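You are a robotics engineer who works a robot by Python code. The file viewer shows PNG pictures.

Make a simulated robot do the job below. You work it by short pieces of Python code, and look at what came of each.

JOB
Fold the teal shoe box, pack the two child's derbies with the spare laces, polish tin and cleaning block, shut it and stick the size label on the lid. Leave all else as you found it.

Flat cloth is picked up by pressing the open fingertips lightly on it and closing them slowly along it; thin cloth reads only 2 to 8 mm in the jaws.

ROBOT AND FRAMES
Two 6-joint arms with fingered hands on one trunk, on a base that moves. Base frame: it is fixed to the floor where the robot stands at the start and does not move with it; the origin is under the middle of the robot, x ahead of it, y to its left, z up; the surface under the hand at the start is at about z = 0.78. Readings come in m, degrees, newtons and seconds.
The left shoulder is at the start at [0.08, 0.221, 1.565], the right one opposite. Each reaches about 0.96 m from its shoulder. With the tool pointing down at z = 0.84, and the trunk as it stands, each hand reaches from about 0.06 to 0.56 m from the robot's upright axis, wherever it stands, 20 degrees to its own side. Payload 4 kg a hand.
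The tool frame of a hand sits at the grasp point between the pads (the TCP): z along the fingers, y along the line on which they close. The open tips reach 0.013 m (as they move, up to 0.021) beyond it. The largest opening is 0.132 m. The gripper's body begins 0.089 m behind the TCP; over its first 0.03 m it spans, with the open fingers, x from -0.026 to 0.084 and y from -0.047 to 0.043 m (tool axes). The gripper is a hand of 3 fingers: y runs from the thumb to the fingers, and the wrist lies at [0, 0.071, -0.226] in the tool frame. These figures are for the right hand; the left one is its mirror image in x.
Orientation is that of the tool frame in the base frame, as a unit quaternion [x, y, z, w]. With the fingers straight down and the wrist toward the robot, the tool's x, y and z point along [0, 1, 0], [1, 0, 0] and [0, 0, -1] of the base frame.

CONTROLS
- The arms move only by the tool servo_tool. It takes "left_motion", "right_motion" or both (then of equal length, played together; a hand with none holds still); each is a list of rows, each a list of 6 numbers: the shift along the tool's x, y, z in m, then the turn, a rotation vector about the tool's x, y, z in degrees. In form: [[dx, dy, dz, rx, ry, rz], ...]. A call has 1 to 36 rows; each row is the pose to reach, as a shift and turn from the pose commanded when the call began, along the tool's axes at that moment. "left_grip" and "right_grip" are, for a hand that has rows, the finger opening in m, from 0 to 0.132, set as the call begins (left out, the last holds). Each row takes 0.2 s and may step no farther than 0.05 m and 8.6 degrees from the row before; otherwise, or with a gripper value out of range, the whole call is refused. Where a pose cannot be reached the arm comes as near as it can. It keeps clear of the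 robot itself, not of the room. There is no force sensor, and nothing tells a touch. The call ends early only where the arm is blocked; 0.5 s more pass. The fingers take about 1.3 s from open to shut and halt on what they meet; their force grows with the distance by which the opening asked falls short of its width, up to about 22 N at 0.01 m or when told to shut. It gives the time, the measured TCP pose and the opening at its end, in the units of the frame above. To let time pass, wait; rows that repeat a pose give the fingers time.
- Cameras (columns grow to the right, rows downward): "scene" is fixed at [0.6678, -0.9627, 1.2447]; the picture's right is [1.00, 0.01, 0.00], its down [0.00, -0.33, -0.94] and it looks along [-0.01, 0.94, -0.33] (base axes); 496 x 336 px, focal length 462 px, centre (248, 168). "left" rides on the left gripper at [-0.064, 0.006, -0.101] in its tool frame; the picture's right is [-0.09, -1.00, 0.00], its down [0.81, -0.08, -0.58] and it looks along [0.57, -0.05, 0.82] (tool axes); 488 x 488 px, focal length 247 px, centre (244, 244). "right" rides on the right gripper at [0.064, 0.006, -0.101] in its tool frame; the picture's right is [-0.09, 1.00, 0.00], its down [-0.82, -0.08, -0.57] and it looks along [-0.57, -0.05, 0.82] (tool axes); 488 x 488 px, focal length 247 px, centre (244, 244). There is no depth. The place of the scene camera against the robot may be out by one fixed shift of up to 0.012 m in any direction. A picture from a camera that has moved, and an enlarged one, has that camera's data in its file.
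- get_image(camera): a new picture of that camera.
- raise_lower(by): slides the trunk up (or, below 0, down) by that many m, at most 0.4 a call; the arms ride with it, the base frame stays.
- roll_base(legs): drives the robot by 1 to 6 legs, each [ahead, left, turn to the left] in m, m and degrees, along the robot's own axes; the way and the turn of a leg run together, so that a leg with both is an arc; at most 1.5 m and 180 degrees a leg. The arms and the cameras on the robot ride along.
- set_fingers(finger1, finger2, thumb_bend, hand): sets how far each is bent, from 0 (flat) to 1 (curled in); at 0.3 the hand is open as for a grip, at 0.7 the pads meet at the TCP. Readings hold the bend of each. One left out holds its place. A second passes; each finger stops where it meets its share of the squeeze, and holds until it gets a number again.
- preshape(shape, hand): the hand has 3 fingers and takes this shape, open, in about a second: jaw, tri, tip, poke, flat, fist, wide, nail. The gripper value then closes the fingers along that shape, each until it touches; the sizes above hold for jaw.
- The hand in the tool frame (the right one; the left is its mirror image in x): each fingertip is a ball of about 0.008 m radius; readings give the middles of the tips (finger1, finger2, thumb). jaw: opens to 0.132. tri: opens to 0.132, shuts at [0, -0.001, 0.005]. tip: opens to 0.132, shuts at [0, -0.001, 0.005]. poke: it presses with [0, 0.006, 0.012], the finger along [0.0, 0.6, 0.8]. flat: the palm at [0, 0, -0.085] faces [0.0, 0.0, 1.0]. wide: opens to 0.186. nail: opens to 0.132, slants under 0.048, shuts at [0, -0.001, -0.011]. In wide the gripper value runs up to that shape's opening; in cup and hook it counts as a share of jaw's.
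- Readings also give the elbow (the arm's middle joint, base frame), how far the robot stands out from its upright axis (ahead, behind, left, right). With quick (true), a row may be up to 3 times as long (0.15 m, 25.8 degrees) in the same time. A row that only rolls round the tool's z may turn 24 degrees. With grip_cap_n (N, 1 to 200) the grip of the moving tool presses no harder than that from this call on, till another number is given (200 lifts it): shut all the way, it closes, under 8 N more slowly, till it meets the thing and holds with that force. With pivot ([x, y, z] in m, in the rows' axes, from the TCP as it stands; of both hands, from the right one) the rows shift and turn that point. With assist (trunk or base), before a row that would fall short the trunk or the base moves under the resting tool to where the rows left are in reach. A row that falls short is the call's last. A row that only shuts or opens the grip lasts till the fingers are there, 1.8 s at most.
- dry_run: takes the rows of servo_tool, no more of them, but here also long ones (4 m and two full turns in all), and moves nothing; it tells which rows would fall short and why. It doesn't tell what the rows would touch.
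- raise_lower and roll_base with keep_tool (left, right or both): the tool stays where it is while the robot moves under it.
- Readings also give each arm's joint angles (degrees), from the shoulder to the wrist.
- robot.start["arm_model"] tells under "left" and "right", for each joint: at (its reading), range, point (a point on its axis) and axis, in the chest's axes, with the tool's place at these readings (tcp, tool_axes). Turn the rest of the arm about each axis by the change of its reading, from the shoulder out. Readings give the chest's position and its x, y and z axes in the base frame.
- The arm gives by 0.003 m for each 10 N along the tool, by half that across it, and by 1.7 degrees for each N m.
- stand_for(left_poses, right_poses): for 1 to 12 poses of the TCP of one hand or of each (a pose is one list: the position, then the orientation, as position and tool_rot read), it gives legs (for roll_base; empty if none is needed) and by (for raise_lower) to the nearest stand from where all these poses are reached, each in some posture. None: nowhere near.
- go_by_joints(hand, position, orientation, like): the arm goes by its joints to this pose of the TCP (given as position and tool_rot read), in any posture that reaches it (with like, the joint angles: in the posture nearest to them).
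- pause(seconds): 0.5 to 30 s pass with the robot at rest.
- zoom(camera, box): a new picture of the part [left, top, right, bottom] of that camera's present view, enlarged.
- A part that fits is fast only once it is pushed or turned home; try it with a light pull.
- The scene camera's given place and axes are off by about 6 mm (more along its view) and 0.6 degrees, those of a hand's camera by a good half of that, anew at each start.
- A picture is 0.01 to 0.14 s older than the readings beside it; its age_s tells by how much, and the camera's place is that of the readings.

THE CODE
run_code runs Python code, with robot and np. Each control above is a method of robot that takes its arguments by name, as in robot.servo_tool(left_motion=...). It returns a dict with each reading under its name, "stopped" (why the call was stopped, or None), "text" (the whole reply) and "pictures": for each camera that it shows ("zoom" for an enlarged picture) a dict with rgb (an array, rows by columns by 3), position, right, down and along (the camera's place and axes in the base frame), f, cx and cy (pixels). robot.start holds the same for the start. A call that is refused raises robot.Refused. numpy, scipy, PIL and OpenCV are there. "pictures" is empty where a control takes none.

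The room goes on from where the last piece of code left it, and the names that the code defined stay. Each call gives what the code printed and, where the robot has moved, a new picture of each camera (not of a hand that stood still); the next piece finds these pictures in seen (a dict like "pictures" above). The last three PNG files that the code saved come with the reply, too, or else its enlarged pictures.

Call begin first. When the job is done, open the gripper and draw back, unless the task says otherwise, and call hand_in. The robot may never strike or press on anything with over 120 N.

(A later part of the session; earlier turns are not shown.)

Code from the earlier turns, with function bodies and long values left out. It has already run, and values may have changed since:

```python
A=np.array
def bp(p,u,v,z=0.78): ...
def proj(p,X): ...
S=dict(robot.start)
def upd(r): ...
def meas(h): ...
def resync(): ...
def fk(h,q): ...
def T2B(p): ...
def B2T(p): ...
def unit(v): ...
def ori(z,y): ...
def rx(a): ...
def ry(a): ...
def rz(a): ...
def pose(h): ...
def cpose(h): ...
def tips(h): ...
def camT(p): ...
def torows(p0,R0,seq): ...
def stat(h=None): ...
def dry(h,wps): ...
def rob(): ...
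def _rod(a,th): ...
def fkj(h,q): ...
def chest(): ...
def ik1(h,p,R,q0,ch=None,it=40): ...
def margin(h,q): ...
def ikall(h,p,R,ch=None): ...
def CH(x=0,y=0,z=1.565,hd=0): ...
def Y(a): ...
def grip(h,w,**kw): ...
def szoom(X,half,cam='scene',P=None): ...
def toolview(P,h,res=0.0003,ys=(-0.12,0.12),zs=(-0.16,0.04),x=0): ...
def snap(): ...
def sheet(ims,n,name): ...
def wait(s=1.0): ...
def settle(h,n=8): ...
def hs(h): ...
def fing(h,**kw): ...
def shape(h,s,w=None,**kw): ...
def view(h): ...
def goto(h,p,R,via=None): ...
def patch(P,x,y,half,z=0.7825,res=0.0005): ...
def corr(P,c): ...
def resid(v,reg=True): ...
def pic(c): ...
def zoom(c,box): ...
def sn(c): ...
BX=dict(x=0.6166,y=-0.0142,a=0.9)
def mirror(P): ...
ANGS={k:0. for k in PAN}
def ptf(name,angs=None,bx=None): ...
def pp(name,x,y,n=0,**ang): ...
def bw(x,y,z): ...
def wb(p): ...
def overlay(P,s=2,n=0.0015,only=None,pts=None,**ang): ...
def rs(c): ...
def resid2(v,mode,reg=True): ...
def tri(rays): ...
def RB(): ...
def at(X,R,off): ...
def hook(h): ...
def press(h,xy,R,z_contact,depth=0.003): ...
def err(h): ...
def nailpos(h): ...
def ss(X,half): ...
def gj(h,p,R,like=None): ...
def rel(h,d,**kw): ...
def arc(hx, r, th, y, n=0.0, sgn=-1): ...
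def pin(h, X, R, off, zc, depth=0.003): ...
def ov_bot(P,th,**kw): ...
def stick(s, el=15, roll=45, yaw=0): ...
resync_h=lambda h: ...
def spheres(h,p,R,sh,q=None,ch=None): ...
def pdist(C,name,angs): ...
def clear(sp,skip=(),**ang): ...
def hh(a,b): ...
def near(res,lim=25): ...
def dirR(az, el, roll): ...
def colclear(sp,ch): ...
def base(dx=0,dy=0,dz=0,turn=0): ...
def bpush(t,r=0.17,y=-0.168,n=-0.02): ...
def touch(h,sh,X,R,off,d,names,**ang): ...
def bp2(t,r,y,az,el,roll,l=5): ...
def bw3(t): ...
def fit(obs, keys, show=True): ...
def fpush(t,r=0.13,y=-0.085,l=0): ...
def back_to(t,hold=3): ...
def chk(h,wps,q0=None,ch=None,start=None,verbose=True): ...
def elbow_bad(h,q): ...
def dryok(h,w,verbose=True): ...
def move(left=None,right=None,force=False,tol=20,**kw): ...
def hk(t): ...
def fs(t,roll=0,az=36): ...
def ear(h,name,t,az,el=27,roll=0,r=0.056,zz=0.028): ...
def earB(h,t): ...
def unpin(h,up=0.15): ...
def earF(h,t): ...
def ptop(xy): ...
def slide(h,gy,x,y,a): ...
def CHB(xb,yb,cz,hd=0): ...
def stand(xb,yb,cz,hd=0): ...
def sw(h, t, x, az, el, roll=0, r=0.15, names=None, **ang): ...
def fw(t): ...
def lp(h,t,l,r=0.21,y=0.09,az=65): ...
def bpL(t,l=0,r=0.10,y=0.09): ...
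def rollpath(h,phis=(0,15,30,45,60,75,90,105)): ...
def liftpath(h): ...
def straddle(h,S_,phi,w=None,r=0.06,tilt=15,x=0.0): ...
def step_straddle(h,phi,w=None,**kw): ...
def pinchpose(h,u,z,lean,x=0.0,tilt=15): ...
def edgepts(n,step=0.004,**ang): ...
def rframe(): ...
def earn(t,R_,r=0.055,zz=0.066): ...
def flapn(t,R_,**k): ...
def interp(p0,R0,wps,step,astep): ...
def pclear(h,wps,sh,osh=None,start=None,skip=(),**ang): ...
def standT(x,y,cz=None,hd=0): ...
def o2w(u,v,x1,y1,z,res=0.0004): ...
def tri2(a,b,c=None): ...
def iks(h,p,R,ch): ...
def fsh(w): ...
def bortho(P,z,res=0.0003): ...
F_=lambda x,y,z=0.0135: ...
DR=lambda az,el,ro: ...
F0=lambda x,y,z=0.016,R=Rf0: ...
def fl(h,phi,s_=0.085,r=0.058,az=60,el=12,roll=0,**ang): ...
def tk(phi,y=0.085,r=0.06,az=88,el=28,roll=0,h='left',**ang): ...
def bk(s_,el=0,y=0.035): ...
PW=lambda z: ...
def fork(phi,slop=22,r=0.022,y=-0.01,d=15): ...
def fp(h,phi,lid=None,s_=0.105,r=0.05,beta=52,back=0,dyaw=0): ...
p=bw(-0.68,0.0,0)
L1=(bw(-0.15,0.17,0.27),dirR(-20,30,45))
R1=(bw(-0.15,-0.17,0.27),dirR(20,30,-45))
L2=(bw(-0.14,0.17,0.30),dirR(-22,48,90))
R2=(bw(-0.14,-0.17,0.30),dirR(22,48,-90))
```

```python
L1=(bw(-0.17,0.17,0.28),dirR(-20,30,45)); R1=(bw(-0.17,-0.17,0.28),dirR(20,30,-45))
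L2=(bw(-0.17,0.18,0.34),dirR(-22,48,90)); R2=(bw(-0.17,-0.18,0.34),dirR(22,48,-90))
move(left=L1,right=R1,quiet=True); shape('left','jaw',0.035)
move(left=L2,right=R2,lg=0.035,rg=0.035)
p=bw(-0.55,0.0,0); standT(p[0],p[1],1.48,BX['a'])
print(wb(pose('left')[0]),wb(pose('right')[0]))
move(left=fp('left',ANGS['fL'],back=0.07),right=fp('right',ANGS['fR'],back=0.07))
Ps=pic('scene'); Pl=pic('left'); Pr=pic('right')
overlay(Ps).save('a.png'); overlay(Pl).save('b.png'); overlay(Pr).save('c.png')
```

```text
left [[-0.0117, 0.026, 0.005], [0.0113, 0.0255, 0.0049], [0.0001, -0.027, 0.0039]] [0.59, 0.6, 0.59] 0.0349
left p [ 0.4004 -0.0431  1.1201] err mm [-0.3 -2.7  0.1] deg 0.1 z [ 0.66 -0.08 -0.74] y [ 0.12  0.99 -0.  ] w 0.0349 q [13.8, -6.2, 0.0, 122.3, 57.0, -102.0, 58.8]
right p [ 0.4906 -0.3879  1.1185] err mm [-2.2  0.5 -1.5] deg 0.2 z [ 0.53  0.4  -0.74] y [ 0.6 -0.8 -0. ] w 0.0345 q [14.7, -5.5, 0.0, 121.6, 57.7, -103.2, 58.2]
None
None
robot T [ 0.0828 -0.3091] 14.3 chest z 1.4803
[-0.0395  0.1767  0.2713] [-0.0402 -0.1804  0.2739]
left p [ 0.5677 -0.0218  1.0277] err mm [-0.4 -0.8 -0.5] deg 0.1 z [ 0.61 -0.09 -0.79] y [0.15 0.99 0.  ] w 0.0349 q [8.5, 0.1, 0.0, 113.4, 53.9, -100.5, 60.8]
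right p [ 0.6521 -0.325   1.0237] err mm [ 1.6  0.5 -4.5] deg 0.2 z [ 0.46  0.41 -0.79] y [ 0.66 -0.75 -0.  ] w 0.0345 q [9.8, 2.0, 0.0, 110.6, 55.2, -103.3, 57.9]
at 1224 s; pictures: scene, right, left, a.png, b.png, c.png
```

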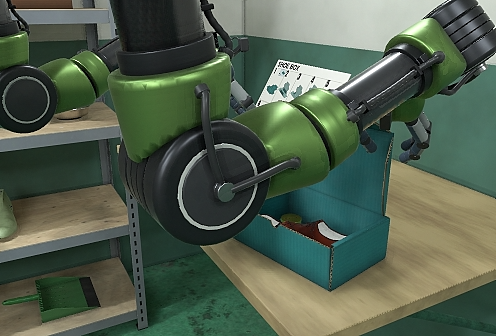

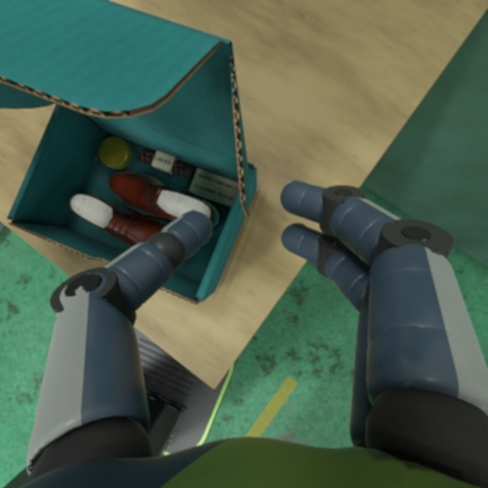

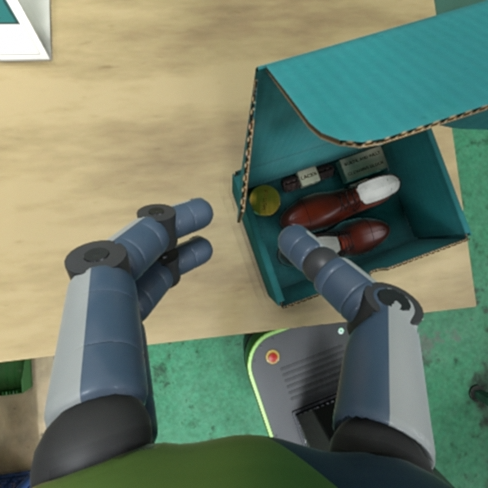

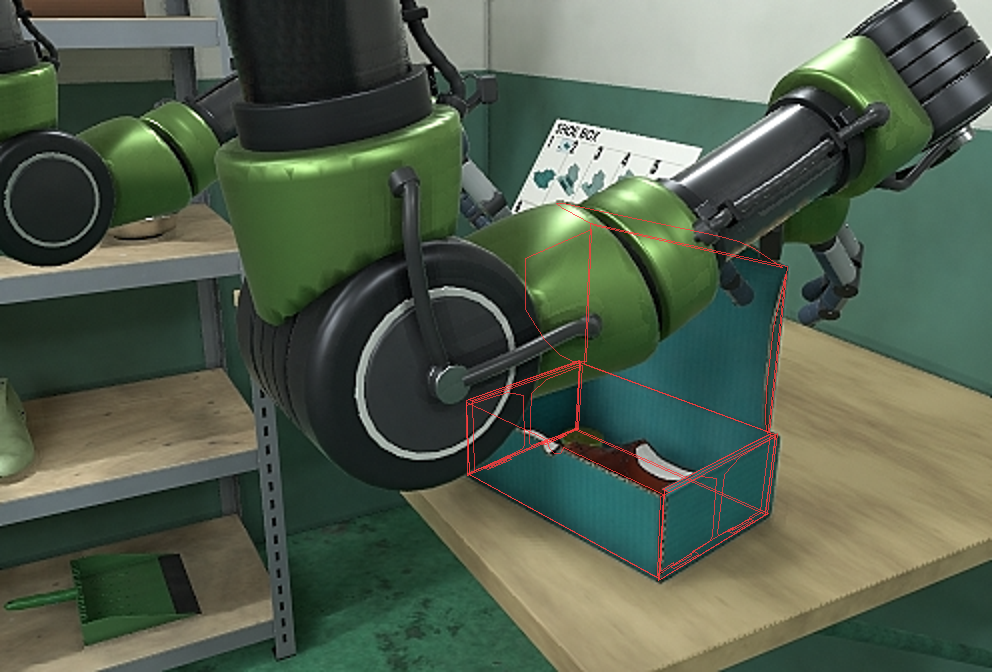

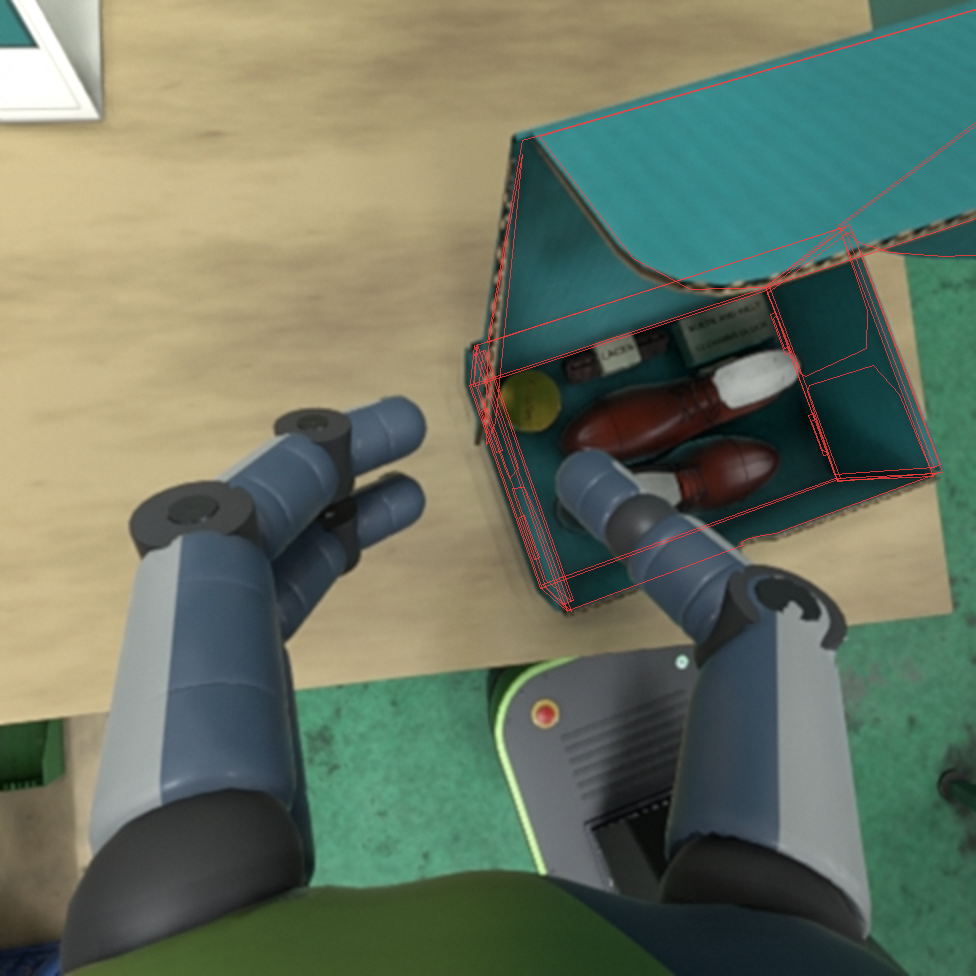

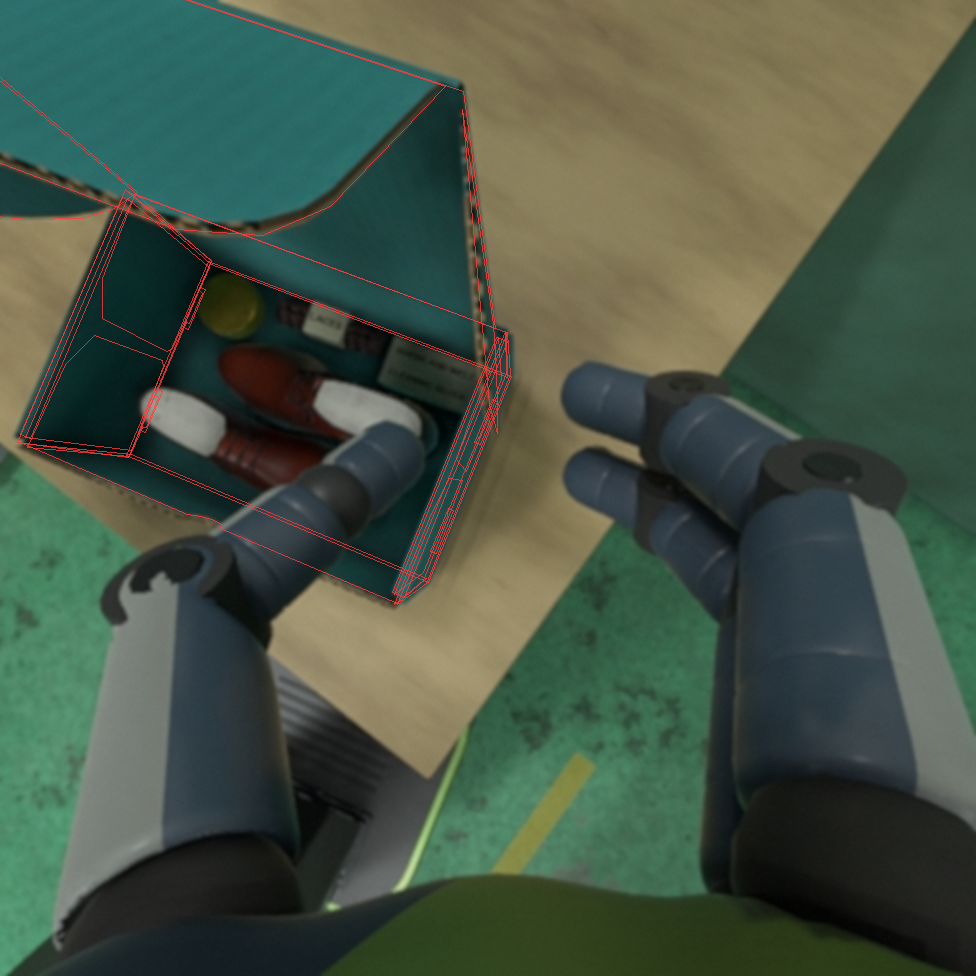

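```python
ANGS['fL']=65.0; ANGS['fR']=65.5
move(left=fp('left',ANGS['fL']),right=fp('right',ANGS['fR']),step=0.015)
Pl=pic('left'); Pr=pic('right')
sheet([overlay(Pl,only=['fL','fR','lid']),overlay(Pr,only=['fL','fR','lid'])],2,'a.png')
```

```text
left p [ 0.6109 -0.0259  0.9736] err mm [0.  0.5 0.5] deg 0.4 z [ 0.61 -0.11 -0.79] y [ 0.18  0.98 -0.01] w 0.0349 q [6.0, 4.5, 0.0, 98.8, 53.0, -93.6, 53.2]
right p [ 0.6798 -0.2975  0.9757] err mm [-2.3 -1.3  2.6] deg 0.2 z [ 0.48  0.39 -0.79] y [ 0.63 -0.77  0.  ] w 0.0345 q [5.8, 4.4, 0.0, 99.6, 52.6, -93.9, 53.9]
at 1226 s; pictures: scene, right, left, a.png
```

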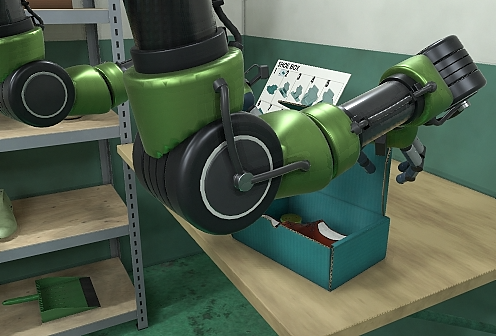

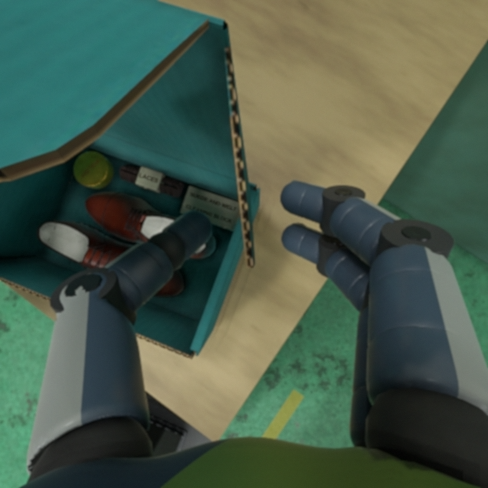

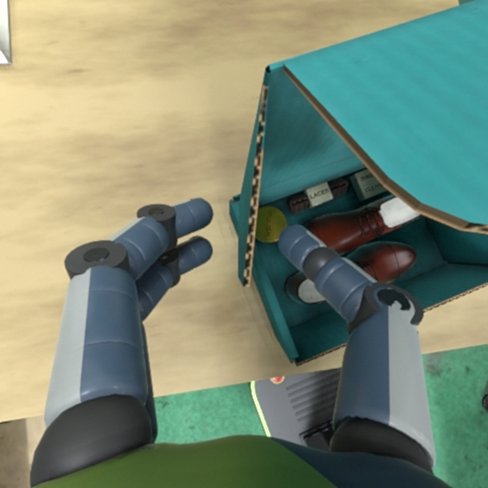

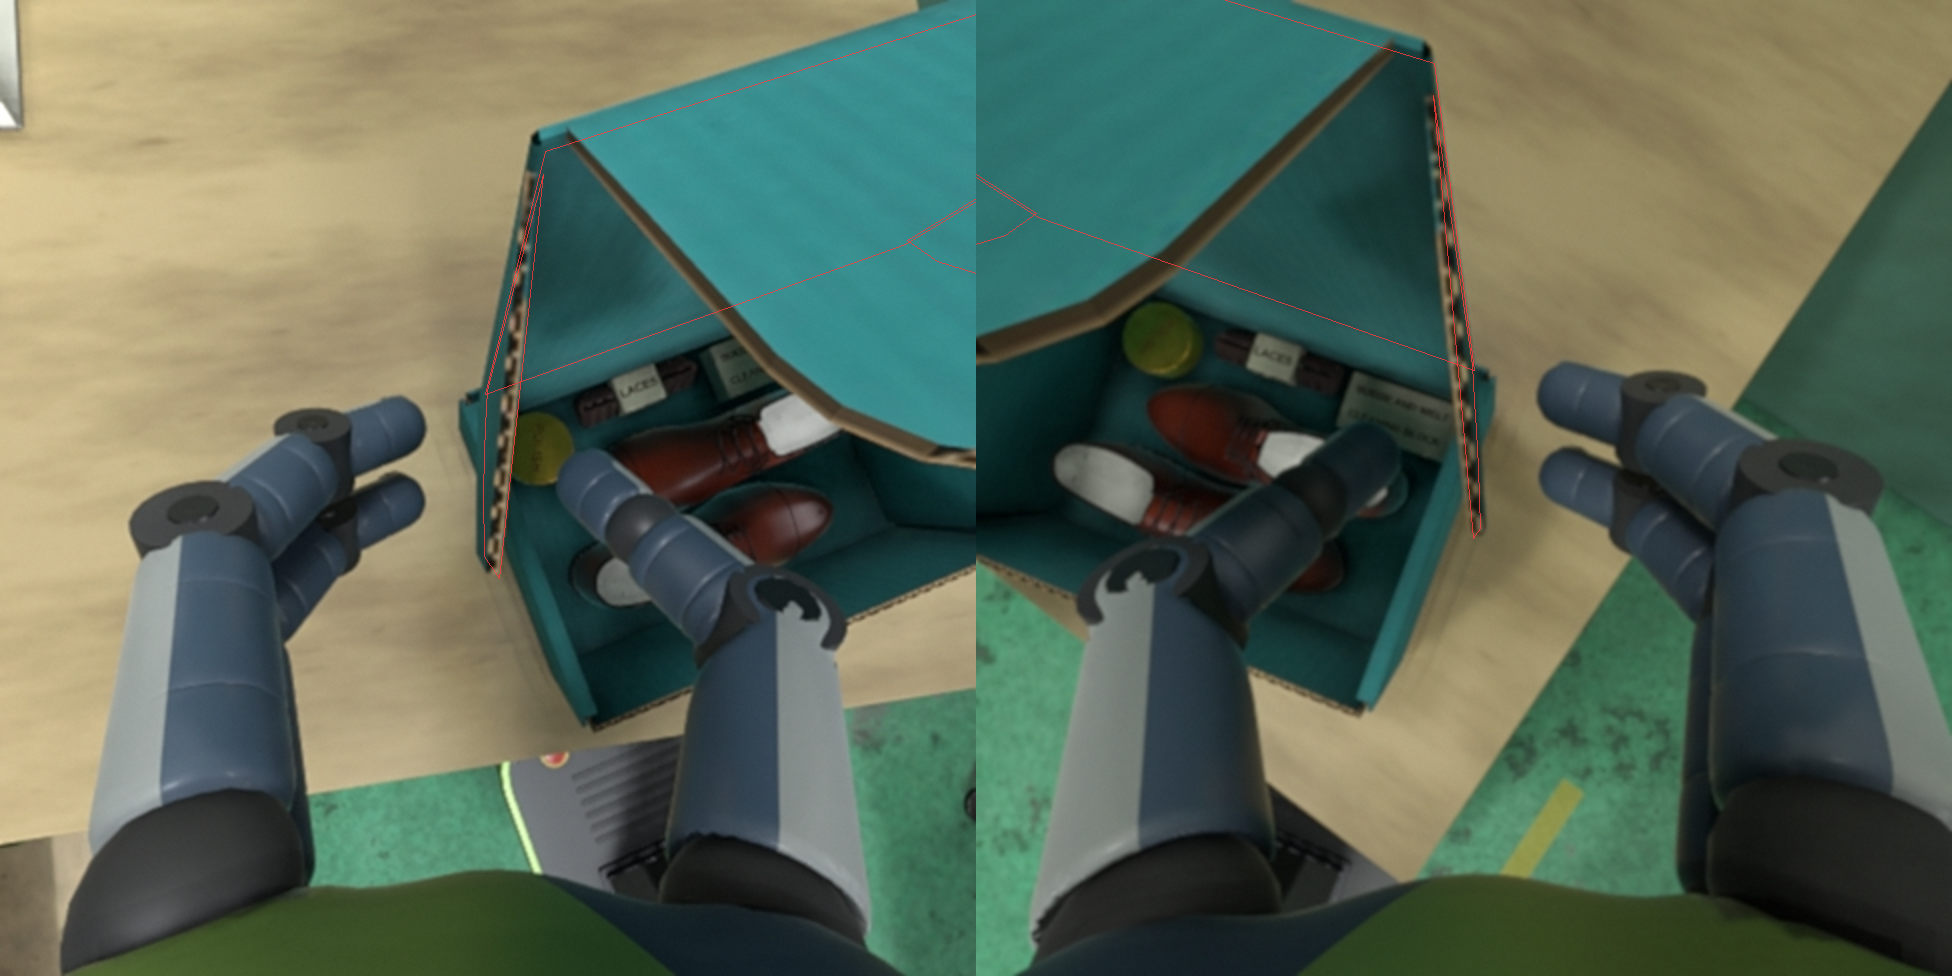

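```python
move(left=fp('left',ANGS['fL']),right=fp('right',ANGS['fR']),lg=0.0,rg=0.0,track=True,grip_cap_n=15); wait(0.5)
print(S['left_opening'] if 'left_opening' in S else [k for k in S if 'left' in k])
for ph,dy in((76,2),(87,4),(98,6)):
    move(left=fp('left',ph,dyaw=dy),right=fp('right',ph,dyaw=dy),track=True,step=0.006,astep=4,quiet=True); print(err('left').round(1),err('right').round(1))
ANGS['fL']=ANGS['fR']=98
stat()
Ps=pic('scene');Pl=pic('left'); Pr=pic('right')
sheet([overlay(Pl),overlay(Pr)],2,'a.png')
```

```text
left p [ 0.6111 -0.0258  0.9732] err mm [0.2 0.7 0.1] deg 0.2 z [ 0.61 -0.11 -0.79] y [ 0.18  0.98 -0.  ] w 0.0 q [5.9, 4.5, 0.0, 98.8, 53.0, -93.5, 53.3]
right p [ 0.6803 -0.2975  0.9753] err mm [-1.9 -1.3  2.2] deg 0.2 z [ 0.48  0.39 -0.79] y [ 0.63 -0.77  0.  ] w 0.0 q [5.8, 4.4, 0.0, 99.6, 52.6, -93.9, 53.9]
['left_position', 'left_tool_rot', 'left_width', 'left_shape', 'left_bend', 'left_fingertips', 'left_joint angles', 'left_elbow', 'trunk travel left (down, up)', "left joints allow a turn about the tool's z of"]
[-0.3  0.1  0.2] [-1.7 -1.3  1.5]
[-0.3  1.6  1. ] [-1.4 -2.3  1.7]
[-0.9  1.8  0.8] [-0.9 -0.3  2.8]
left p [ 0.6132 -0.054   0.9738] err mm [-0.9  1.8  0.8] deg 0.1 z [ 0.59  0.18 -0.79] y [-0.29  0.96  0.  ] w 0.0 q [-7.0, -2.8, 0.0, 107.4, 37.5, -66.3, 81.6]
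right p [ 0.6698 -0.2697  0.9758] err mm [-0.9 -0.3  2.8] deg 0.4 z [ 0.6   0.13 -0.79] y [ 0.23 -0.97  0.01] w 0.0 q [-7.0, -2.7, 0.0, 107.6, 37.7, -67.1, 81.3]
at 1232 s; pictures: scene, right, left, a.png
```

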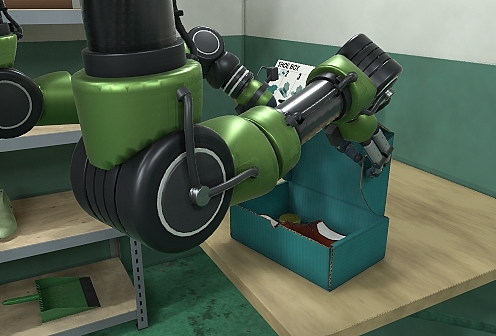

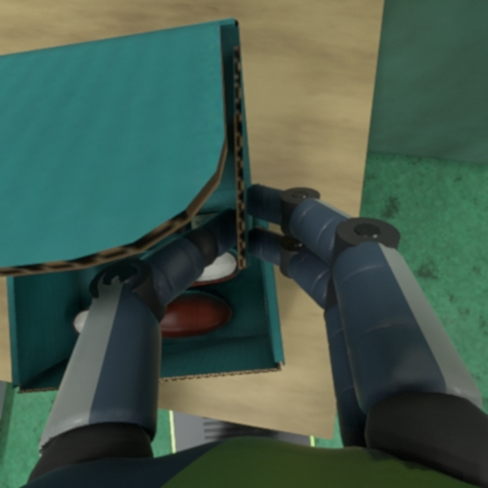

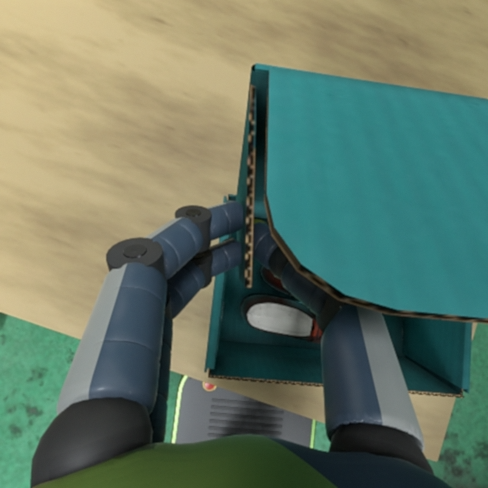

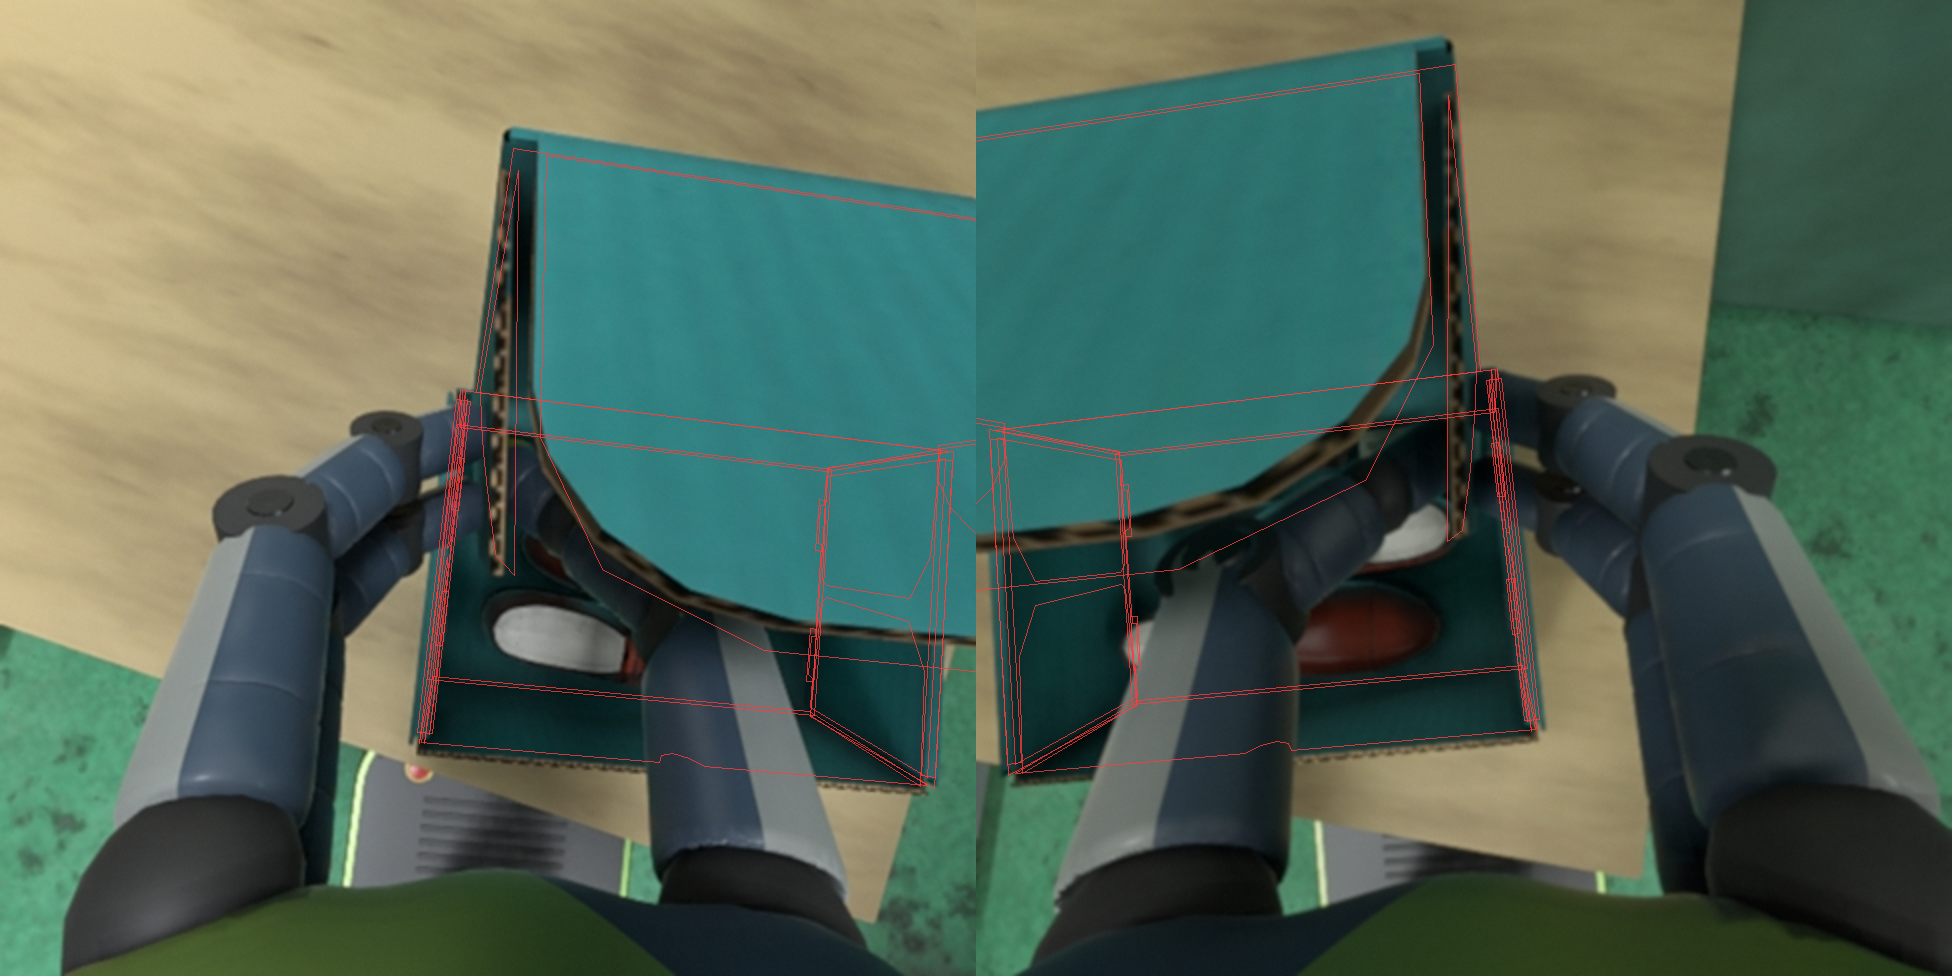

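```python
for ld in(10,18,26):
    move(left=fp('left',99,ld,dyaw=6),right=fp('right',99,ld,dyaw=6),track=True,step=0.006,astep=3,quiet=True); print(err('left').round(1),err('right').round(1))
ANGS['lid']=26
Ps=pic('scene');Pl=pic('left'); Pr=pic('right')
sheet([overlay(Pl),overlay(Pr)],2,'a.png'); overlay(Ps).save('b.png')
```

```text
[-0.9 -0.1  1.4] [-1.6 -1.3  3.8]
[-1.1  0.4  2.1] [-0.4 -1.5  3. ]
[-0.7  1.4  2. ] [-0.8 -2.5  3.5]
at 1235 s; pictures: scene, right, left, a.png, b.png
```

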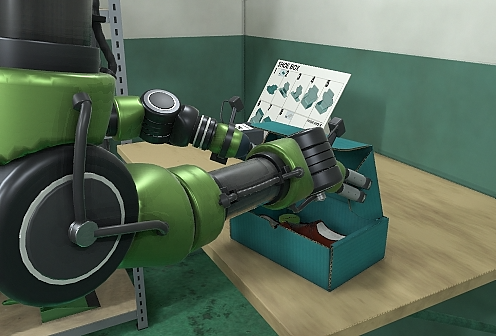

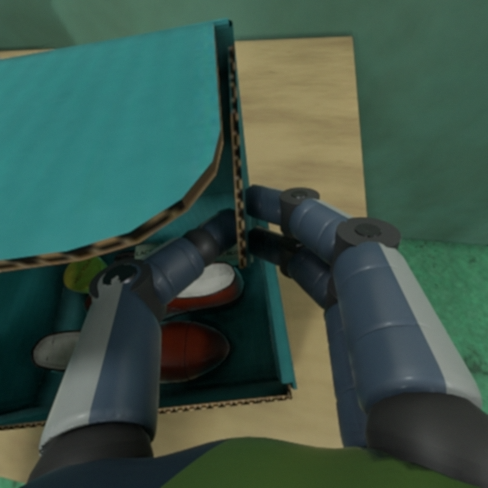

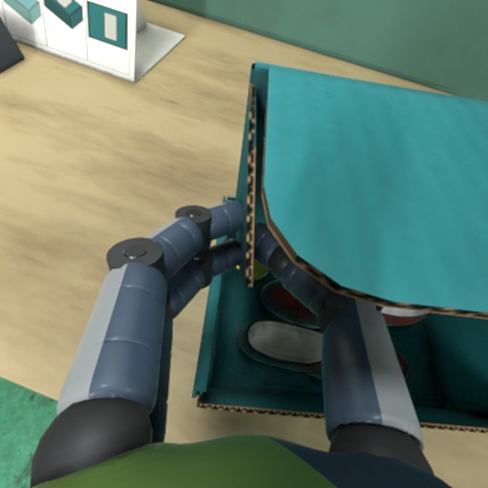

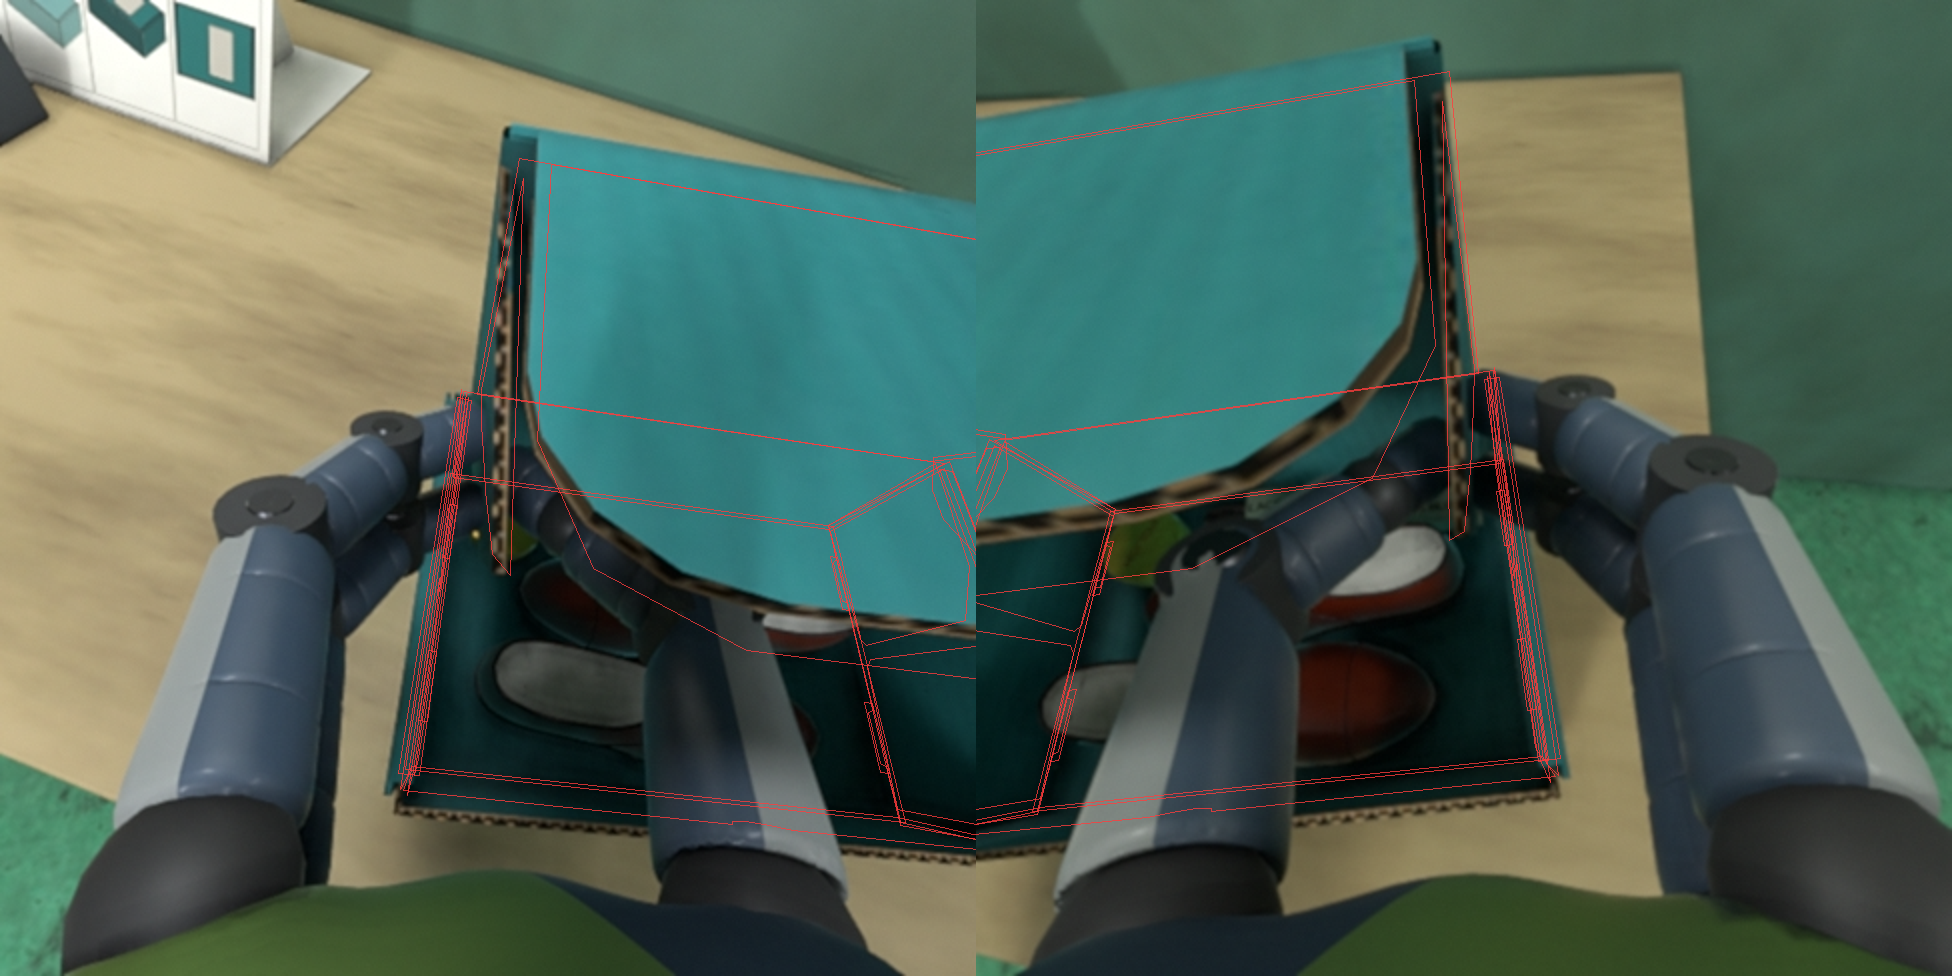

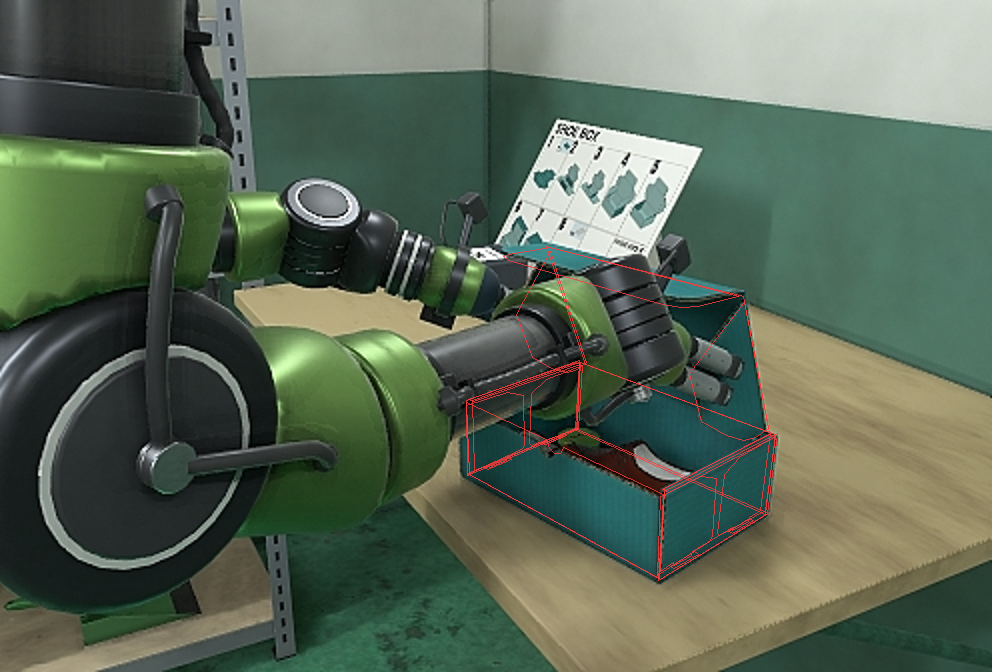

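```python
for ld in(33,40,46,51):
    move(left=fp('left',99,ld,dyaw=6),right=fp('right',99,ld,dyaw=6),track=True,step=0.005,astep=2.5,quiet=True); print(err('left').round(1),err('right').round(1))
ANGS['lid']=51
Ps=pic('scene');Pl=pic('left'); Pr=pic('right')
sheet([overlay(Pl),overlay(Pr)],2,'a.png'); Z=szoom(bw(0,-0.1,0.09),0.16); overlay(Z).save('b.png')
print([wb(t).round(3) for t in tips('left')],[wb(t).round(3) for t in tips('right')])
```

```text
[-1.1 -0.1  2.3] [-1.1 -1.6  3.6]
[-0.1  0.7  0.9] [-1.4 -0.4  3.2]
[-1.9  0.8  2.9] [-1.3 -2.   1.4]
[-0.6  1.9  1.9] [-2.4 -3.5  2.5]
[array([-0.027,  0.12 ,  0.131]), array([-0.028,  0.118,  0.107]), array([-0.027,  0.105,  0.119])] [array([-0.029, -0.12 ,  0.131]), array([-0.03 , -0.119,  0.107]), array([-0.032, -0.105,  0.12 ])]
at 1240 s; pictures: scene, right, left, a.png, b.png
```

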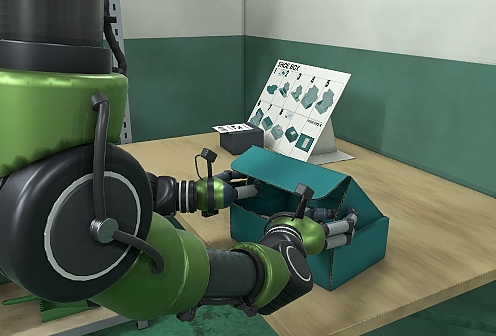

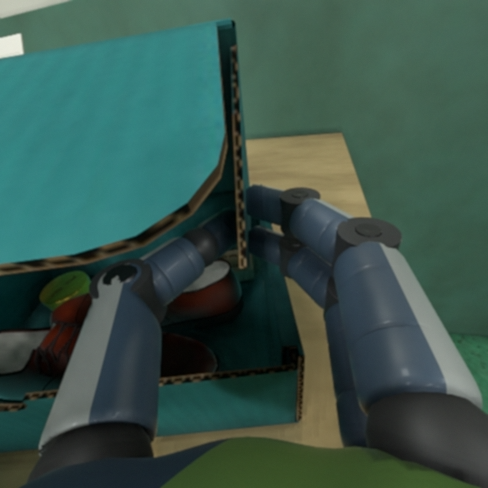

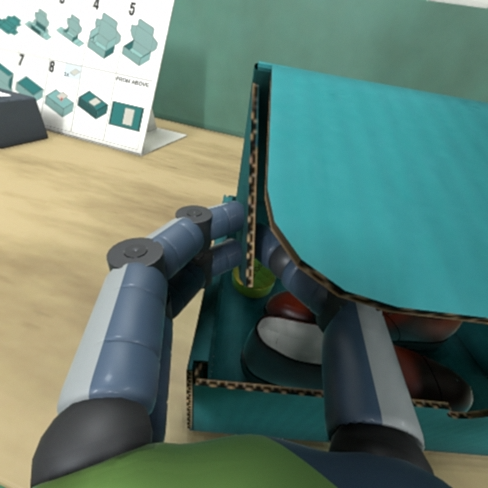

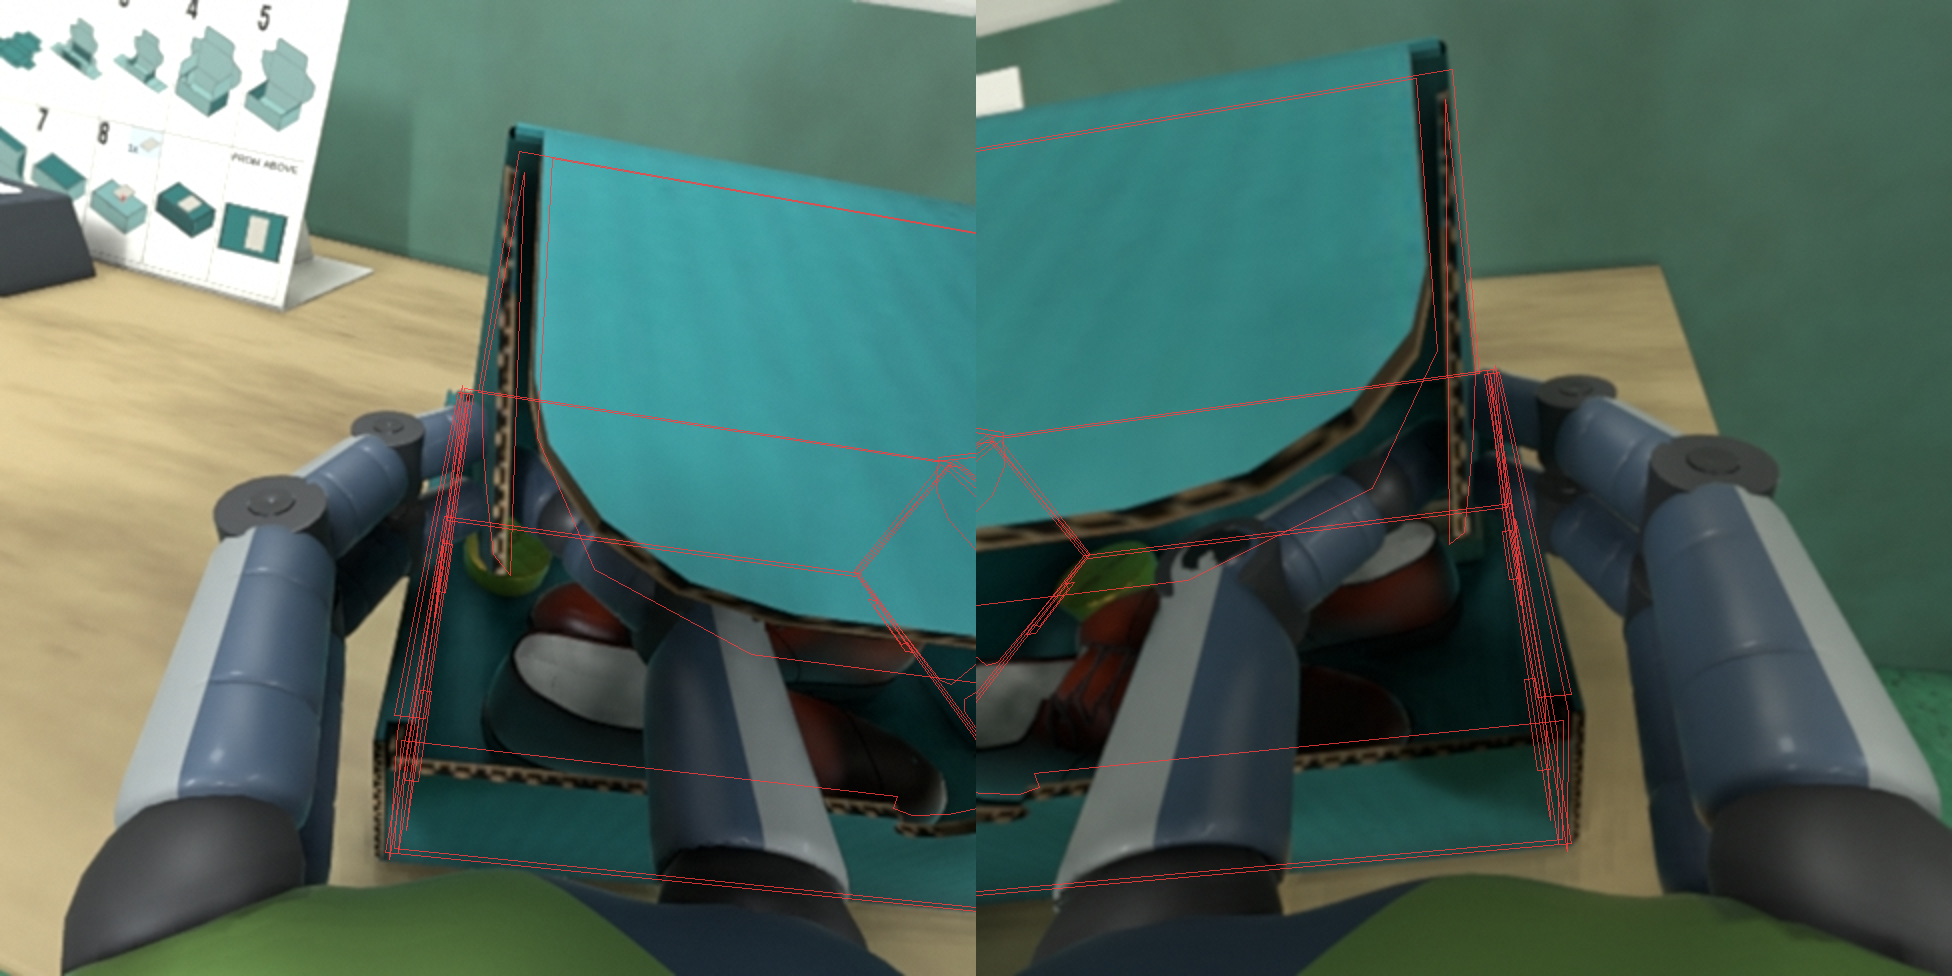

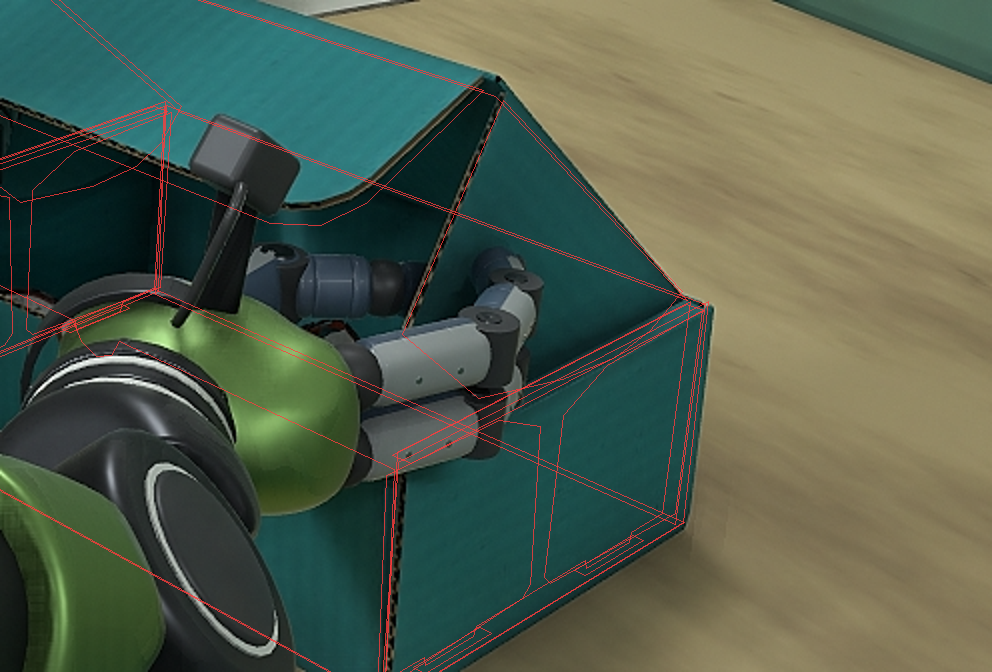

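```python
move(left=fp('left',97,55,dyaw=5),right=fp('right',97,55,dyaw=5),track=True,step=0.004,astep=2,quiet=True); print(err('left').round(1),err('right').round(1))
move(left=fp('left',93,55,dyaw=3),right=fp('right',93,55,dyaw=3),track=True,step=0.003,astep=2,quiet=True); print(err('left').round(1),err('right').round(1))
print([wb(t).round(3) for t in tips('left')],[wb(t).round(3) for t in tips('right')])
wait(20)
ANGS['lid']=53; ANGS['fL']=ANGS['fR']=90
Z=szoom(bw(0,-0.1,0.09),0.16); overlay(Z).save('b.png')
```

```text
[-0.7  0.8  2. ] [-2.5 -3.8  3.4]
[-1.6  0.8  2.3] [-1.9 -2.6  2.2]
[array([-0.029,  0.123,  0.122]), array([-0.03 ,  0.123,  0.099]), array([-0.031,  0.109,  0.111])] [array([-0.031, -0.123,  0.123]), array([-0.031, -0.124,  0.098]), array([-0.033, -0.109,  0.111])]
at 1262 s; pictures: scene, right, left, b.png
```

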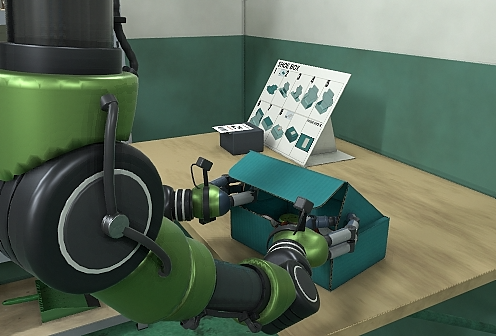

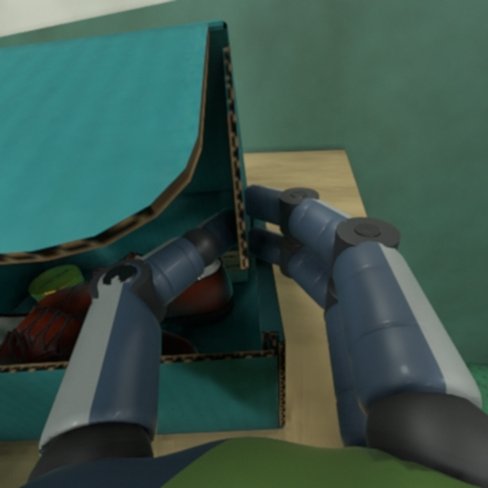

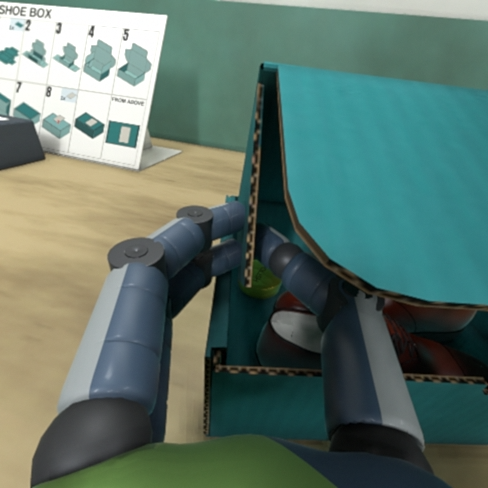

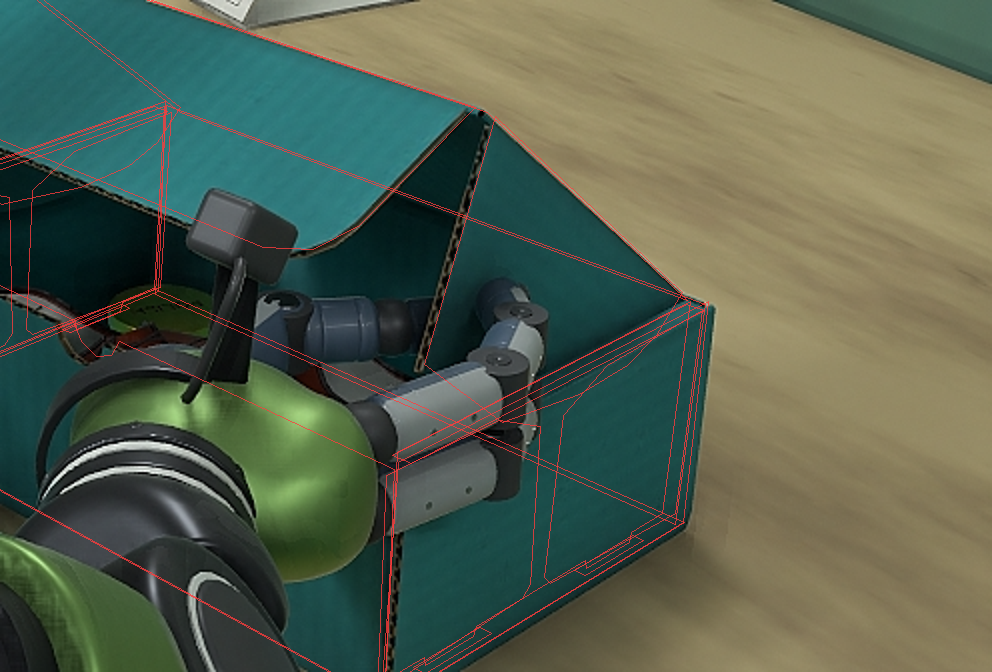

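```python
upL=lambda h:(cpose(h)[0]+A([0,0,0.003]),cpose(h)[1])
move(left=cpose('left'),right=cpose('right'),lg=0.025,rg=0.025,track=True,quiet=True); wait(1.5)
Z=szoom(bw(0,-0.1,0.09),0.16); overlay(Z).save('b.png')
```

```text
at 1265 s; pictures: scene, right, left, b.png
```

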